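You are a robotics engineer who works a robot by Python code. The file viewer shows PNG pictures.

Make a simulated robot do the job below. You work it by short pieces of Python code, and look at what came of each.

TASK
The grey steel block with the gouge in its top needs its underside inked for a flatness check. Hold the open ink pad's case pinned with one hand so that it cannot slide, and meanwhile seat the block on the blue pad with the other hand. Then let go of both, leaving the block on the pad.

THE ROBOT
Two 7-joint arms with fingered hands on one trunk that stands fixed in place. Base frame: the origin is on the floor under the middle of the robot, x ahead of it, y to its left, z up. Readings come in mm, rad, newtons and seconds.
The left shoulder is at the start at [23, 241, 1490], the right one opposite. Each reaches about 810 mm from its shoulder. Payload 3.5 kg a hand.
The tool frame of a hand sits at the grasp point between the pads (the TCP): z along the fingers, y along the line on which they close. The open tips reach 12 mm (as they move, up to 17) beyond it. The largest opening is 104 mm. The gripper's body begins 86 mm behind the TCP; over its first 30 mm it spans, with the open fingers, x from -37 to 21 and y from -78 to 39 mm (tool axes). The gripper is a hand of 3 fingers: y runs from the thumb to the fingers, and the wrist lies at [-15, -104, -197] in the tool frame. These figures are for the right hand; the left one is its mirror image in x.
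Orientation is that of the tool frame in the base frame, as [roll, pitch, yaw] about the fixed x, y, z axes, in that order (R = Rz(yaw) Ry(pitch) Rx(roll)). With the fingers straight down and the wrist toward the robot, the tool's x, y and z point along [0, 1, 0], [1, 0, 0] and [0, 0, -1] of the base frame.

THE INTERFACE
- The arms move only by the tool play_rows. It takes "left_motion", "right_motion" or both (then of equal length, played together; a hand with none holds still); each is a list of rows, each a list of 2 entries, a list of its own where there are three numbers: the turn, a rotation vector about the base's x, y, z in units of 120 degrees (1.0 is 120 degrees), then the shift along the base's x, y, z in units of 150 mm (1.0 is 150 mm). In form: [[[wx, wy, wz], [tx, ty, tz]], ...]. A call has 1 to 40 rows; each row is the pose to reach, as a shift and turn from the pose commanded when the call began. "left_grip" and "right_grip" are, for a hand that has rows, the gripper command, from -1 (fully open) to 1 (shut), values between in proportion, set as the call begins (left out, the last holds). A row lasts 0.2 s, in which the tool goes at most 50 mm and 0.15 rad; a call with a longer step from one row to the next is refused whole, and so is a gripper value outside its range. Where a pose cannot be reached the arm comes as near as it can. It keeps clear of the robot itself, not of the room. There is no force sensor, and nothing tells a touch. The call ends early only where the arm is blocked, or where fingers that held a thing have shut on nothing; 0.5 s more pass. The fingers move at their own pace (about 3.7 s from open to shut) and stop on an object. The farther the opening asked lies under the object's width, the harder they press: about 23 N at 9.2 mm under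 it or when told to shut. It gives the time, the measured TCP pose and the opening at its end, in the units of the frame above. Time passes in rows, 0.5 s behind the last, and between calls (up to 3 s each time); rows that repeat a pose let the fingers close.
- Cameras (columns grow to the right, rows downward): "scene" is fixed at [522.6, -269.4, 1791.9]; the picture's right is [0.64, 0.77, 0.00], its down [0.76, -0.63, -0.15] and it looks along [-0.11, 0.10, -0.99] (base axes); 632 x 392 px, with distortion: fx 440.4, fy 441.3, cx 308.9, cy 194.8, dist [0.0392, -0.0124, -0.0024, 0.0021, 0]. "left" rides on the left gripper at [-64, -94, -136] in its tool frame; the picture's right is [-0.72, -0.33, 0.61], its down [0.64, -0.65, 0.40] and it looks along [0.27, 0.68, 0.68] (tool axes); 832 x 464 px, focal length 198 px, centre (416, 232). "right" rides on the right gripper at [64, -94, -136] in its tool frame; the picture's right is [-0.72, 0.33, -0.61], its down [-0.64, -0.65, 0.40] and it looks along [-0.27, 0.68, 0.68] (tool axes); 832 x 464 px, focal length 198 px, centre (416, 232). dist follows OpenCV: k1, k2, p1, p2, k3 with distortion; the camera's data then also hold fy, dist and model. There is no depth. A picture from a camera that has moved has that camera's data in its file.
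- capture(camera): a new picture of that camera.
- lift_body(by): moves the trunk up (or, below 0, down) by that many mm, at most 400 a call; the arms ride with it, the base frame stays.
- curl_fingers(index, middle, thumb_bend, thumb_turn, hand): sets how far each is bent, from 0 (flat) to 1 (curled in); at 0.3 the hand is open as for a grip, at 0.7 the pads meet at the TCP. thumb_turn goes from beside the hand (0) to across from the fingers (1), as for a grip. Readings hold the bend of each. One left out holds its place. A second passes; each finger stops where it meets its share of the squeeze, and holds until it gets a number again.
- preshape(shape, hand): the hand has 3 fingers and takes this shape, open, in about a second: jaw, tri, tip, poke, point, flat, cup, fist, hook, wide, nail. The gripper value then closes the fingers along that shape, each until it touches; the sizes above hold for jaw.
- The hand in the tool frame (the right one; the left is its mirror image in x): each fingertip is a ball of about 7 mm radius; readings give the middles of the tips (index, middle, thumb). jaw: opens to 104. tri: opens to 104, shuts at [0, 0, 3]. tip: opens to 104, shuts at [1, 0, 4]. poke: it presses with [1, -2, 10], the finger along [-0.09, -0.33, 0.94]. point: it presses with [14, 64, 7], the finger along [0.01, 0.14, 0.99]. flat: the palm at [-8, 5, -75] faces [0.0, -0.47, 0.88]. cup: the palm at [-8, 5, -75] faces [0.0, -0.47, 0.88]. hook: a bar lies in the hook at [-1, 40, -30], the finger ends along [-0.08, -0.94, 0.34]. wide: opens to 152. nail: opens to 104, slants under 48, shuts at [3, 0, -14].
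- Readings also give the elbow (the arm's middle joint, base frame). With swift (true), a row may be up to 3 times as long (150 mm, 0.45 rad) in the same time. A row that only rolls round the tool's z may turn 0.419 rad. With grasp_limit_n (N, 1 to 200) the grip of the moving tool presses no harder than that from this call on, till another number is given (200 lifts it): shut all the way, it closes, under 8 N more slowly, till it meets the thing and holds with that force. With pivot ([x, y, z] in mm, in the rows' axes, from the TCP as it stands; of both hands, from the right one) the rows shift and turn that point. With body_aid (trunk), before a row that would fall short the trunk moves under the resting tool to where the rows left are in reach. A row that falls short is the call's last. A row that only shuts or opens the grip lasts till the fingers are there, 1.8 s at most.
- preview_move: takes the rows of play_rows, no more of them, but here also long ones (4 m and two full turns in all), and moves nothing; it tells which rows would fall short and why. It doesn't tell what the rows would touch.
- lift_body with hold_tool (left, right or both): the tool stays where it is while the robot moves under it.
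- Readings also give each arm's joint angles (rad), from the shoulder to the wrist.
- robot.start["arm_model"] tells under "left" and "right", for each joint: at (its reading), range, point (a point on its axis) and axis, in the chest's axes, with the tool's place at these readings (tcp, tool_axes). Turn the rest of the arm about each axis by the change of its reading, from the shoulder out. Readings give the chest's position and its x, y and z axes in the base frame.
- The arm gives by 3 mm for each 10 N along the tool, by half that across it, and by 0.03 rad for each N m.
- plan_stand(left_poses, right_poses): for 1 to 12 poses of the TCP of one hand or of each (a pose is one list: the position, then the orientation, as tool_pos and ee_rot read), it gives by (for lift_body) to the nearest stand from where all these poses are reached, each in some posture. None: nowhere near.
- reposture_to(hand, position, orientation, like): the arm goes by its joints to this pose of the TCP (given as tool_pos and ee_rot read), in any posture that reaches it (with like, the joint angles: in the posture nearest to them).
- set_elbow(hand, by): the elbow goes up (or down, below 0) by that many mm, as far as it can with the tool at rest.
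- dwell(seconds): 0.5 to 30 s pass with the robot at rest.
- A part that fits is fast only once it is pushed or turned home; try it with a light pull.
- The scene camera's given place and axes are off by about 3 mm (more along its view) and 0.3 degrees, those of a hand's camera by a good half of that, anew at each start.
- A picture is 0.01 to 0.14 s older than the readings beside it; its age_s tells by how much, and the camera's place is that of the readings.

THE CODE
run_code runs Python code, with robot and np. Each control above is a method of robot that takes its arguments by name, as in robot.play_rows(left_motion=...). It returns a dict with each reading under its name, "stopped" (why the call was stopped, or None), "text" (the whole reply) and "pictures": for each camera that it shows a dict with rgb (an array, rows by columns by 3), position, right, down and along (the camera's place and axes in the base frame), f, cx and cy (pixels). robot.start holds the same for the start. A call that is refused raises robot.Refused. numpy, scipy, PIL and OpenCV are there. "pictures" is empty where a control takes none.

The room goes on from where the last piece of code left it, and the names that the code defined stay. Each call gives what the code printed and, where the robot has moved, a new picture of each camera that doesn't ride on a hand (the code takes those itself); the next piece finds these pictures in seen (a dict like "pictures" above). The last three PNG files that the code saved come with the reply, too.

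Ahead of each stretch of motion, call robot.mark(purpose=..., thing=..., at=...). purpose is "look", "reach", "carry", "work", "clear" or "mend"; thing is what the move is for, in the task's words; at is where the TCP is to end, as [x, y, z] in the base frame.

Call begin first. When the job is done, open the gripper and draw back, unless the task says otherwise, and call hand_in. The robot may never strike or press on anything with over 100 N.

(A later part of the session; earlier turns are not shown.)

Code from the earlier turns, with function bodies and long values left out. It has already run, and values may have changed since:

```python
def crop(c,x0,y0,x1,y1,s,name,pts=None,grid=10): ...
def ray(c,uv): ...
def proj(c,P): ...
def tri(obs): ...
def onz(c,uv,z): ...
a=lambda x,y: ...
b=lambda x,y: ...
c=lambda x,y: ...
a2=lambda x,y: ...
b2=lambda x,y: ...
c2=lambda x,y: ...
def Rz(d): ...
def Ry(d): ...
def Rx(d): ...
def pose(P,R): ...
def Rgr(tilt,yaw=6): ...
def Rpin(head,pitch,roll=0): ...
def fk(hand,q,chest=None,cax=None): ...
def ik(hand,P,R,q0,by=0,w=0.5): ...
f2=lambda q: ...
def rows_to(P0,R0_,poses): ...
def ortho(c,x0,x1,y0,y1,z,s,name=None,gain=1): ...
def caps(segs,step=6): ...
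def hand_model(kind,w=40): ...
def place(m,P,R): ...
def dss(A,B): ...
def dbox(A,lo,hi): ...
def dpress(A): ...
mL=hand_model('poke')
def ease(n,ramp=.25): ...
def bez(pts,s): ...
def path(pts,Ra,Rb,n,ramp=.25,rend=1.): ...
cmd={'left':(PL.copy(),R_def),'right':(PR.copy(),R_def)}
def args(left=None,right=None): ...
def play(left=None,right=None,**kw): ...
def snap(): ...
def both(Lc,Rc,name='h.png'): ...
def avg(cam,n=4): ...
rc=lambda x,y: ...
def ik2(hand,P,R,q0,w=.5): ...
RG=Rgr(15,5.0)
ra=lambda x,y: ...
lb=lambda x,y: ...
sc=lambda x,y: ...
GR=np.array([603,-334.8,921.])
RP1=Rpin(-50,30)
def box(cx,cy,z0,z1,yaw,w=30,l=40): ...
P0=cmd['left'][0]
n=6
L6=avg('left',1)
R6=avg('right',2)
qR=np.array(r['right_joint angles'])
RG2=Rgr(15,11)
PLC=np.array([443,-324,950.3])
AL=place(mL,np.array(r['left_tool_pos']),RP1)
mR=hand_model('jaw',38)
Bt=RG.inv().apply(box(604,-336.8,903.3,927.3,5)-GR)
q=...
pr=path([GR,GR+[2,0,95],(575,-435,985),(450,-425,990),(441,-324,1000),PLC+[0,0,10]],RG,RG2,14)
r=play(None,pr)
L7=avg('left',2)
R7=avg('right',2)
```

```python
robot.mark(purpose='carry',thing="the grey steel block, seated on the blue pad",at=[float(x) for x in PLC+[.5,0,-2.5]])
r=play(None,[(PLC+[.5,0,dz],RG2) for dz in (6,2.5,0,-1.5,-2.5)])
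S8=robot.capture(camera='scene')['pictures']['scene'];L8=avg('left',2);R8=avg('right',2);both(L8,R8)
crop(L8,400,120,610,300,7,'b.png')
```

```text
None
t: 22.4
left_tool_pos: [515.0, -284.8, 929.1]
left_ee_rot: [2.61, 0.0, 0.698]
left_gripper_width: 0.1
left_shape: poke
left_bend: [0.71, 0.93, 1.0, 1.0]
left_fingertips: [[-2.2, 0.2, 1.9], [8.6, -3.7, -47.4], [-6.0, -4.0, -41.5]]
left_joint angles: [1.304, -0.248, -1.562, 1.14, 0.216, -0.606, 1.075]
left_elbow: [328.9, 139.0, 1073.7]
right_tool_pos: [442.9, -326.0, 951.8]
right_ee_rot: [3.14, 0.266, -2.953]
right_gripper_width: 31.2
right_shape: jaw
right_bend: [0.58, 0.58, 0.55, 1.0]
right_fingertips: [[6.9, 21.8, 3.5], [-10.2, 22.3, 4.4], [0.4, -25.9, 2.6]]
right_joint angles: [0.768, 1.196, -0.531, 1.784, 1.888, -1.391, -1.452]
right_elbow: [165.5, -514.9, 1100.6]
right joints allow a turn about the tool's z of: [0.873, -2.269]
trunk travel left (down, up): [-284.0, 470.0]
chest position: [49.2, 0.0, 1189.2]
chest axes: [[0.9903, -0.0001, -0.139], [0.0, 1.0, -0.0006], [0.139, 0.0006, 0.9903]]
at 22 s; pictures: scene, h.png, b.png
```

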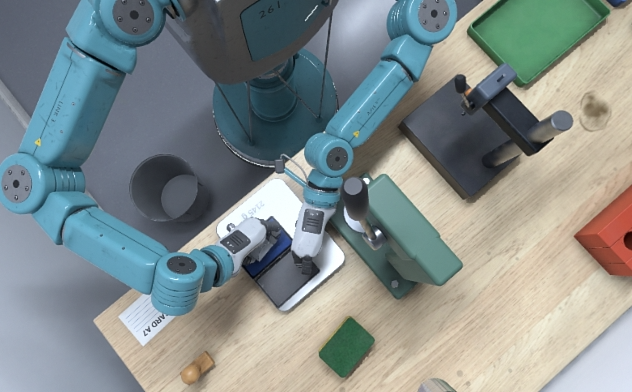

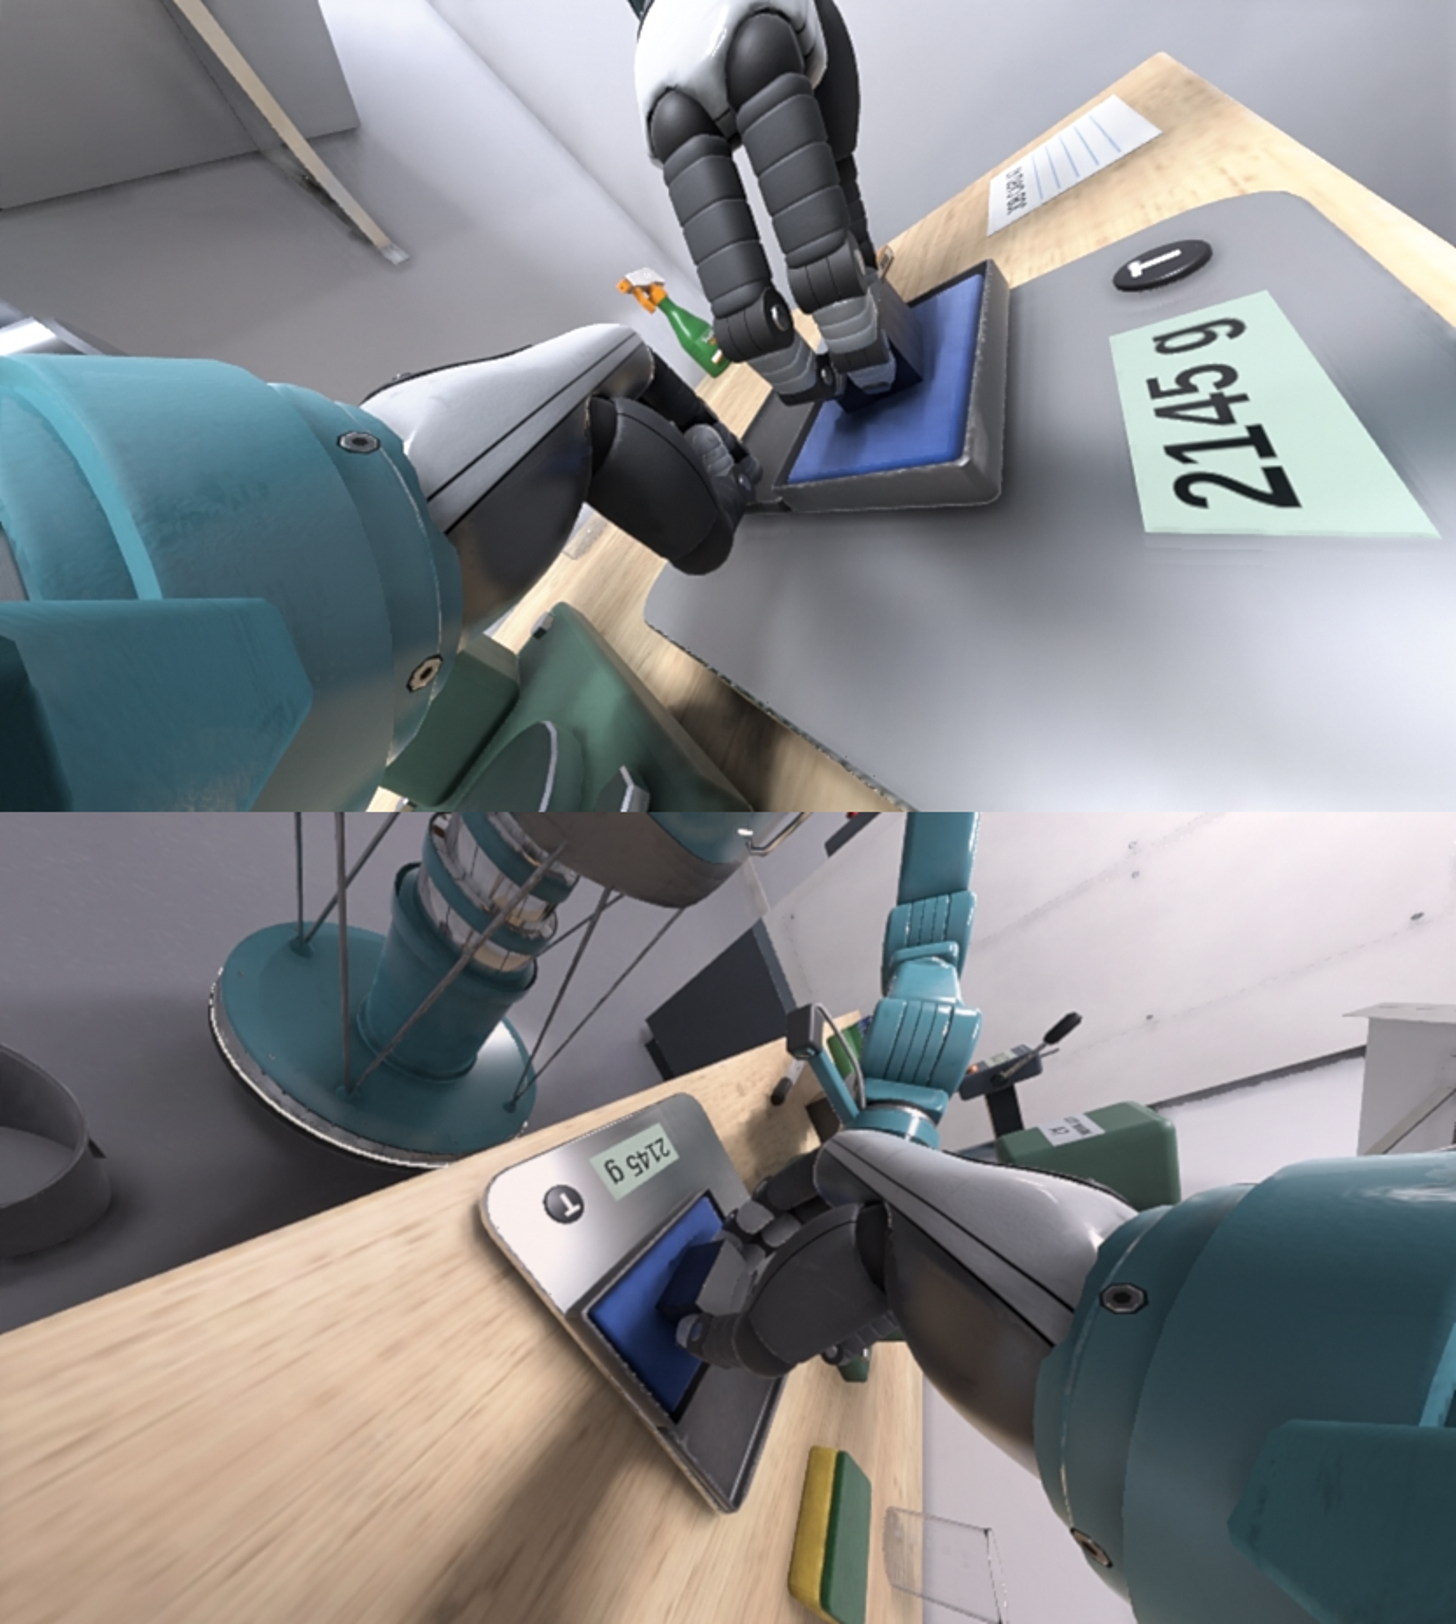

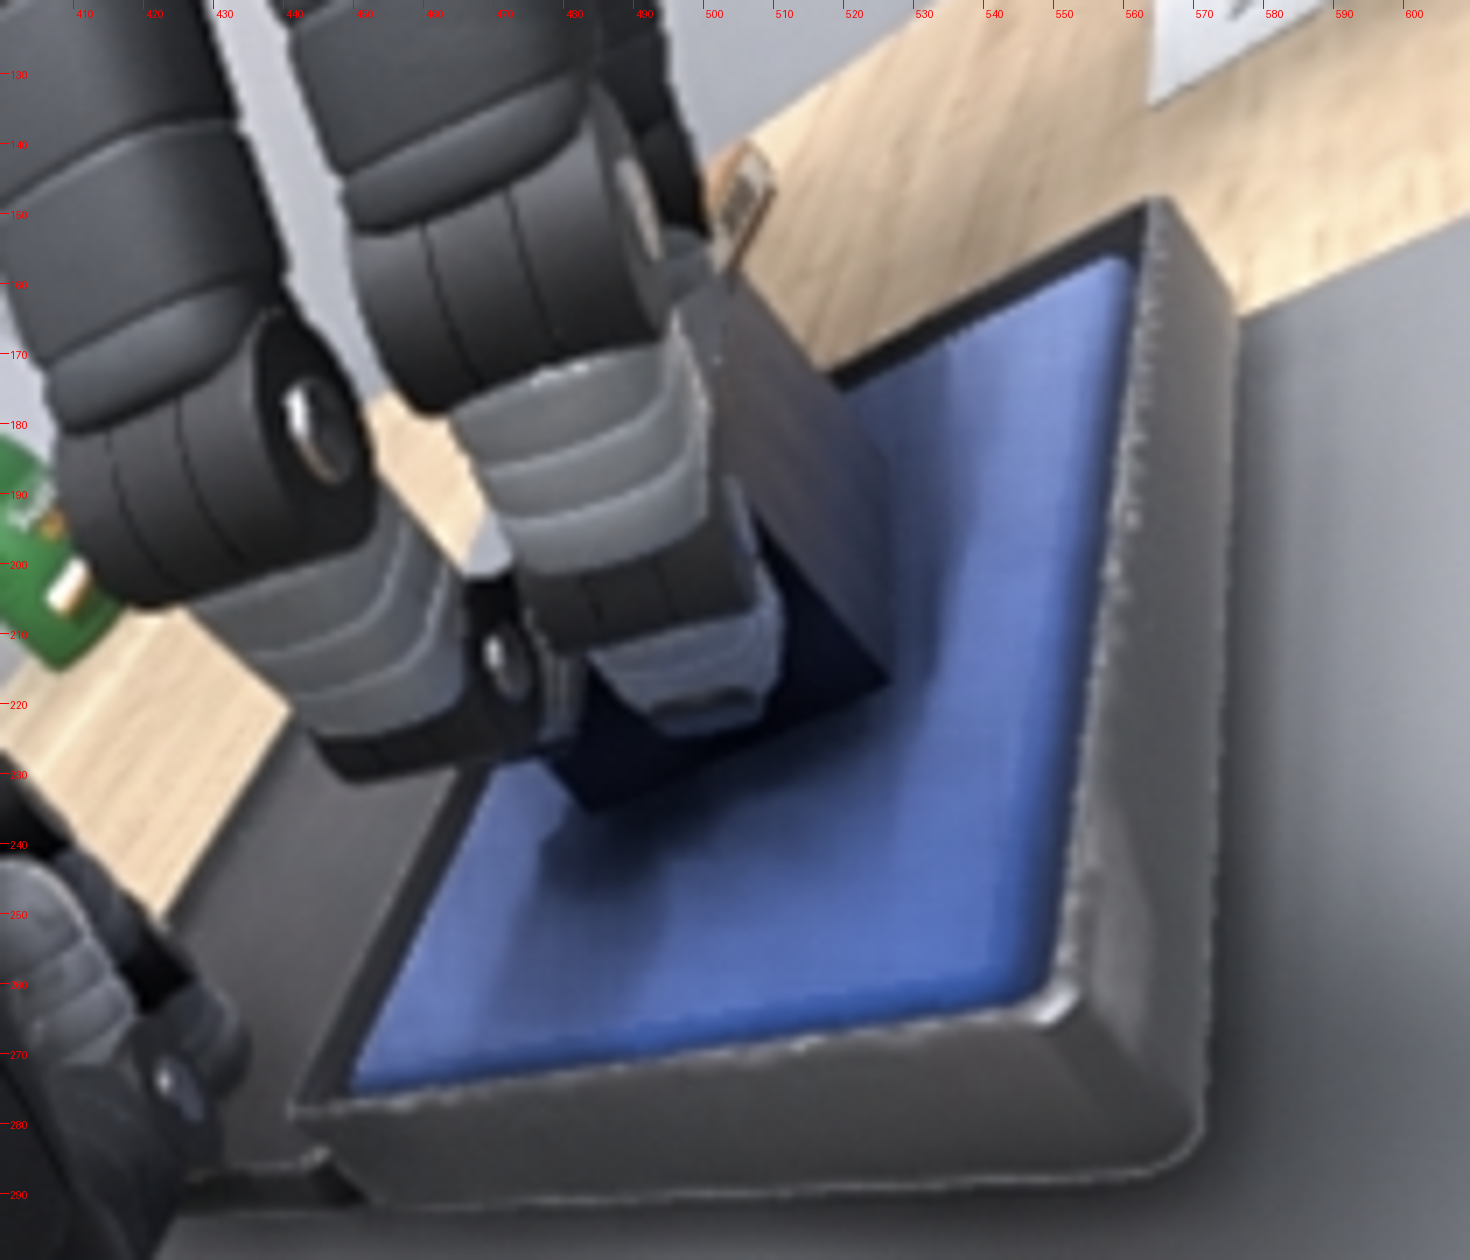

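```python
P1=PLC+[.5,-1,1.5]
END_R=np.array([420,-400,1060.])
pr=path([P1,P1+[0,-2,55],END_R],RG2,RG2,8)
mO=hand_model('jaw',58);print([round(dss(place(mO,*A),AL)) for A in pr])
robot.mark(purpose='clear',thing="the grey steel block",at=[float(x) for x in END_R])
r=play(None,[(PLC+[.5,-.5,0],RG2)]+[(P1,RG2)]*3,right_grip=-0.1)
if r['right_gripper_width']>50 and not r['stopped']:
    r=play(None,pr)
S9=robot.capture(camera='scene')['pictures']['scene'];L9=avg('left',2);R9=avg('right',2);both(L9,R9)
```

```text
[24, 27, 36, 46, 62, 81, 96, 101]
None
t: 23.7
left_tool_pos: [515.3, -285.4, 929.0]
left_ee_rot: [2.61, 0.001, 0.698]
left_gripper_width: 0.1
left_shape: poke
left_bend: [0.71, 0.93, 1.0, 1.0]
left_fingertips: [[-2.0, -1.8, 2.9], [8.6, -3.7, -47.4], [-6.2, -4.2, -40.6]]
left_joint angles: [1.306, -0.248, -1.562, 1.138, 0.218, -0.606, 1.075]
left_elbow: [331.7, 140.2, 1078.3]
right_tool_pos: [443.1, -326.2, 951.3]
right_ee_rot: [-3.139, 0.259, -2.952]
right_gripper_width: 56.1
right_shape: jaw
right_bend: [0.48, 0.48, 0.49, 1.0]
right_fingertips: [[6.7, 35.3, 5.3], [-11.5, 35.6, 4.4], [-0.9, -37.4, 2.9]]
right_joint angles: [0.789, 1.204, -0.559, 1.784, 1.895, -1.384, -1.45]
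right_elbow: [164.6, -517.0, 1105.0]
right joints allow a turn about the tool's z of: [0.873, -2.269]
trunk travel left (down, up): [-284.0, 470.0]
chest position: [49.7, -0.7, 1189.6]
chest axes: [[0.9902, 0.0, -0.1396], [0.0, 1.0, -0.0003], [0.1396, 0.0003, 0.9902]]
None
t: 25.7
left_tool_pos: [515.8, -283.8, 930.8]
left_ee_rot: [2.61, 0.002, 0.697]
left_gripper_width: 0.1
left_shape: poke
left_bend: [0.71, 0.93, 1.0, 1.0]
left_fingertips: [[-1.6, 1.4, 3.0], [8.6, -3.7, -47.4], [-5.6, -3.2, -40.6]]
left_joint angles: [1.306, -0.246, -1.562, 1.143, 0.218, -0.607, 1.075]
left_elbow: [334.8, 139.0, 1075.1]
right_tool_pos: [418.5, -399.4, 1059.6]
right_ee_rot: [-3.141, 0.261, -2.953]
right_gripper_width: 56.6
right_shape: jaw
right_bend: [0.48, 0.48, 0.49, 1.0]
right_fingertips: [[6.7, 35.3, 5.3], [-11.5, 35.6, 4.4], [-0.9, -37.4, 2.9]]
right_joint angles: [0.93, 1.351, -0.419, 1.663, 2.087, -1.672, -1.487]
right_elbow: [143.3, -533.8, 1152.7]
right joints allow a turn about the tool's z of: [1.745, -1.92]
trunk travel left (down, up): [-284.0, 470.0]
chest position: [49.6, -0.5, 1189.6]
chest axes: [[0.9902, -0.0001, -0.1394], [0.0, 1.0, -0.0004], [0.1394, 0.0004, 0.9902]]
at 26 s; pictures: scene, h.png
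```

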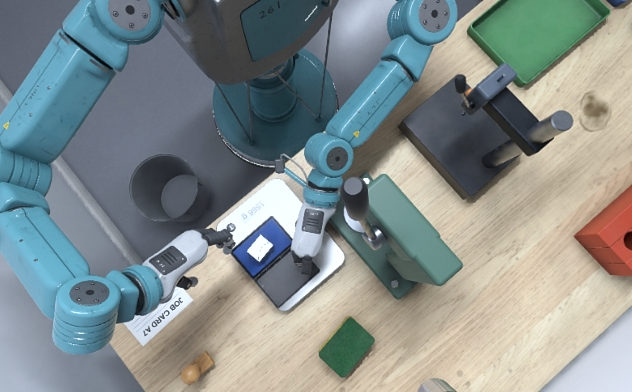

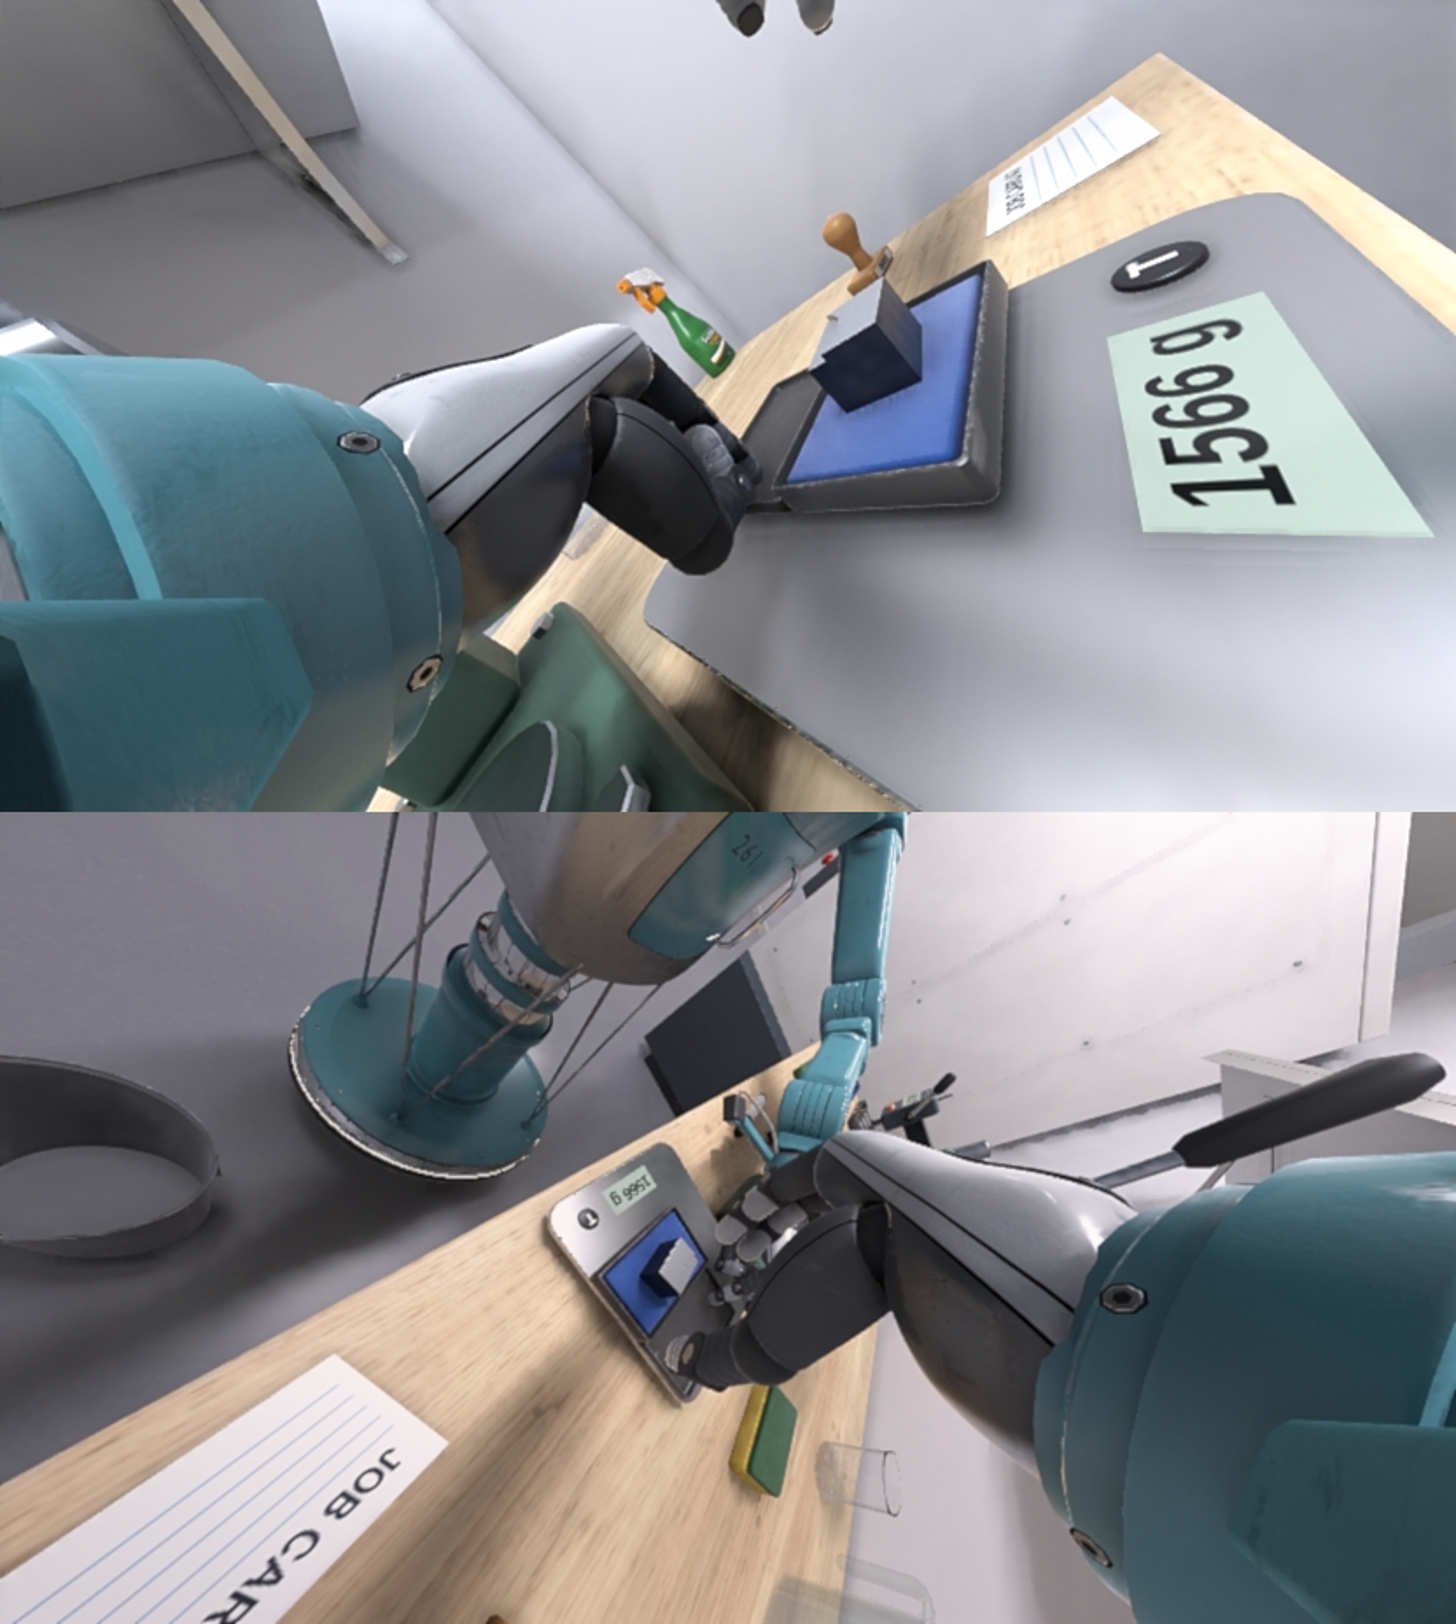

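```python
P0=cmd['left'][0];END_L=np.array([415,-190,1060.])
pl=[(P0+[0,0,5],RP1),(P0+[0,0,13],RP1)]+path([P0+[0,0,13],P0+[-8,0,85],END_L],RP1,RP1,8,ramp=.2)
mLo=hand_model('jaw',104);mLo[:,0]*=-1;ARe=place(hand_model('jaw',104),END_R,RG2)
print([(round(dpress(place(mL,*A))),round(dss(place(mL,*A),ARe))) for A in pl],dpress(place(mLo,END_L,RP1)),dss(place(mLo,END_L,RP1),ARe))
pr=[cmd['right']]*len(pl)
pv=robot.preview_move(**args(pl,pr))['text'];print(pv)
ok=pv.startswith('every') and min(min(dpress(place(mL,*A)),dss(place(mL,*A),ARe)) for A in pl)>18
if ok:
    robot.mark(purpose='clear',thing="the open ink pad's case",at=[float(x) for x in END_L])
    r=play(pl,pr,right_grip=-1.0)
    if not r['stopped'] and min(dpress(place(mLo,END_L,RP1)),dss(place(mLo,END_L,RP1),ARe))>25:
        r=robot.preshape(shape='jaw',hand='left');print(r['left_gripper_width'])
    S10=robot.capture(camera='scene')['pictures']['scene'];L10=avg('left',2);R10=avg('right',2);both(L10,R10)
    crop(S10,210,190,350,330,10,'c.png')
```

```text
[(37, 92), (37, 89), (32, 85), (28, 77), (31, 78), (37, 80), (41, 88), (47, 99), (58, 113), (63, 119)] 53.55599600376216 91.3123963281913
every row is in reach
left fingertips at the last pose, as now bent (base frame): [[414.0, -193.0, 1058.0], [404.0, -164.0, 1098.0], [395.0, -176.0, 1094.0]]
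right fingertips at the last pose, as now bent (base frame): [[410.0, -368.0, 1053.0], [425.0, -363.0, 1058.0], [429.0, -437.0, 1057.0]]
None
t: 28.1
left_tool_pos: [413.9, -190.7, 1060.1]
left_ee_rot: [2.617, 0.001, 0.699]
left_gripper_width: 0.1
left_shape: poke
left_bend: [0.71, 0.93, 1.0, 1.0]
left_fingertips: [[-3.8, -0.5, 3.3], [8.6, -3.7, -47.4], [-5.6, -3.2, -40.6]]
left_joint angles: [1.559, 0.07, -1.484, 1.998, 0.407, -1.152, 1.218]
left_elbow: [372.2, 234.6, 1143.4]
right_tool_pos: [418.9, -401.2, 1060.9]
right_ee_rot: [-3.141, 0.259, -2.953]
right_gripper_width: 97.1
right_shape: jaw
right_bend: [0.31, 0.3, 0.35, 0.97]
right_fingertips: [[6.4, 57.9, 2.8], [-11.4, 59.6, 4.1], [-0.3, -59.1, 1.5]]
right_joint angles: [0.934, 1.347, -0.421, 1.663, 2.084, -1.672, -1.485]
right_elbow: [143.3, -533.8, 1152.7]
left joints allow a turn about the tool's z of: [0.873, -1.571]
right joints allow a turn about the tool's z of: [1.745, -1.92]
trunk travel left (down, up): [-284.0, 470.0]
chest position: [50.0, -1.0, 1190.1]
chest axes: [[0.9902, 0.0, -0.1395], [0.0, 1.0, 0.0], [0.1395, 0.0, 0.9902]]
95.6
at 32 s; pictures: scene, h.png, c.png
```

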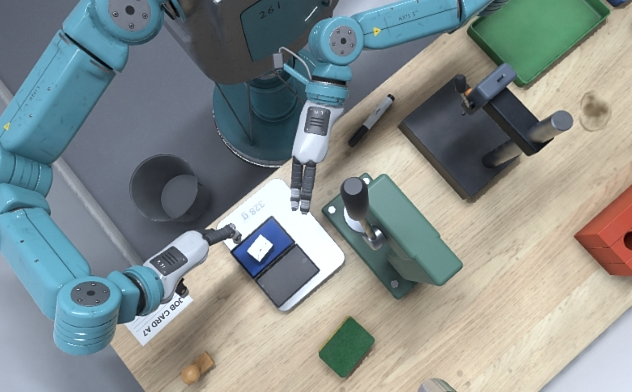

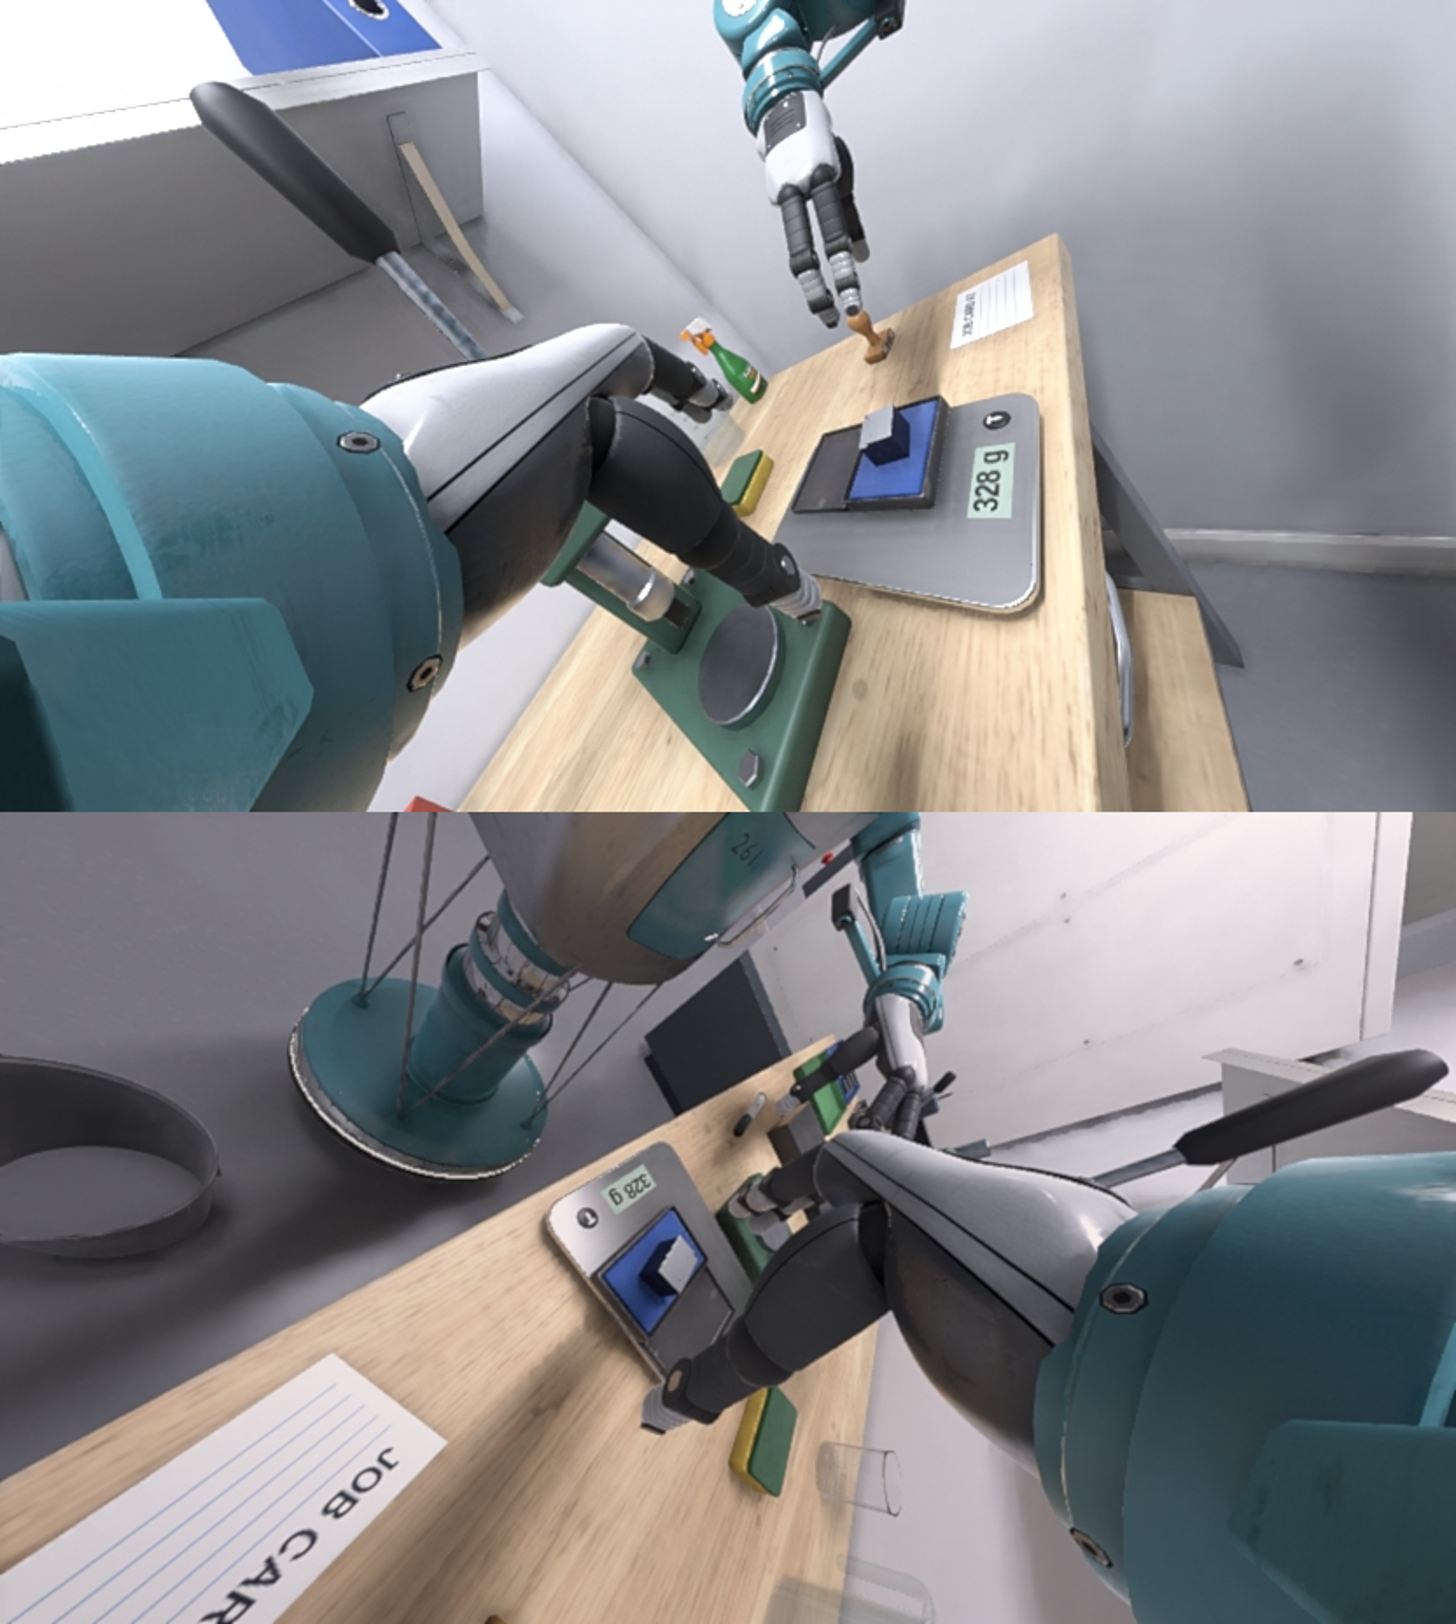

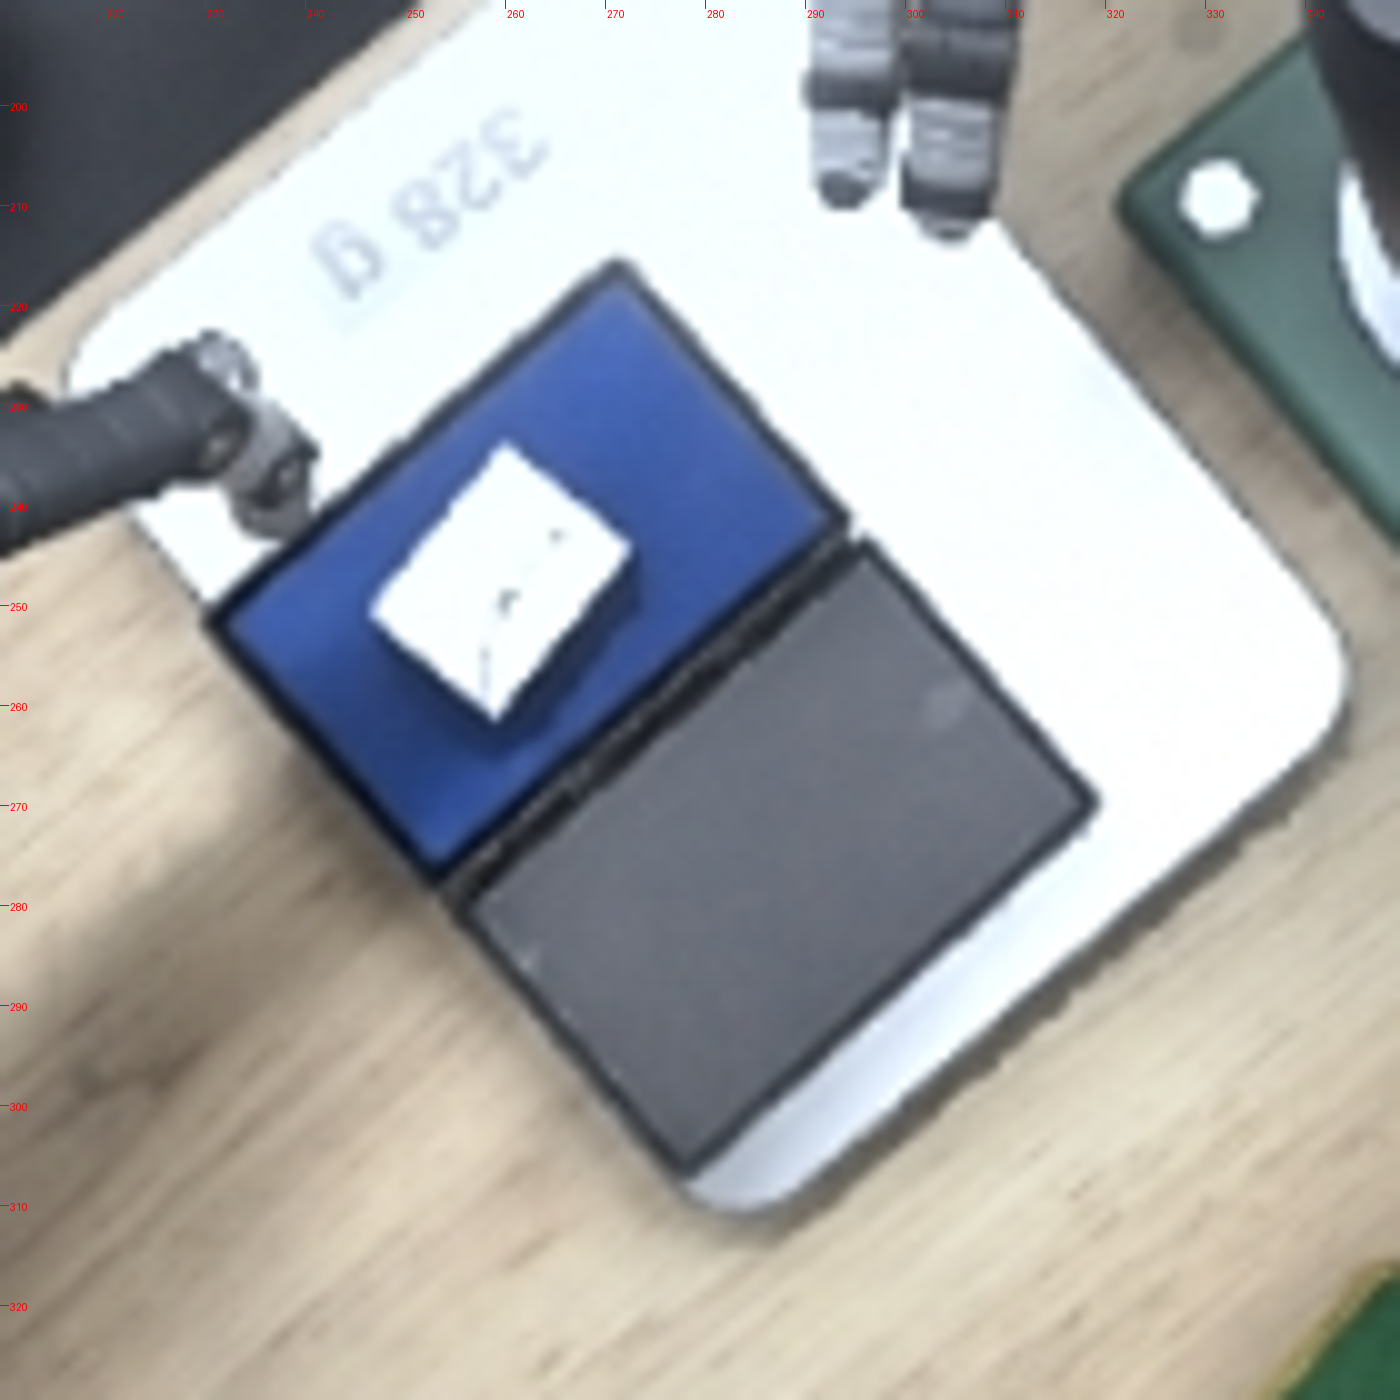

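Request:
hand_in()

```text
Handed in.
```

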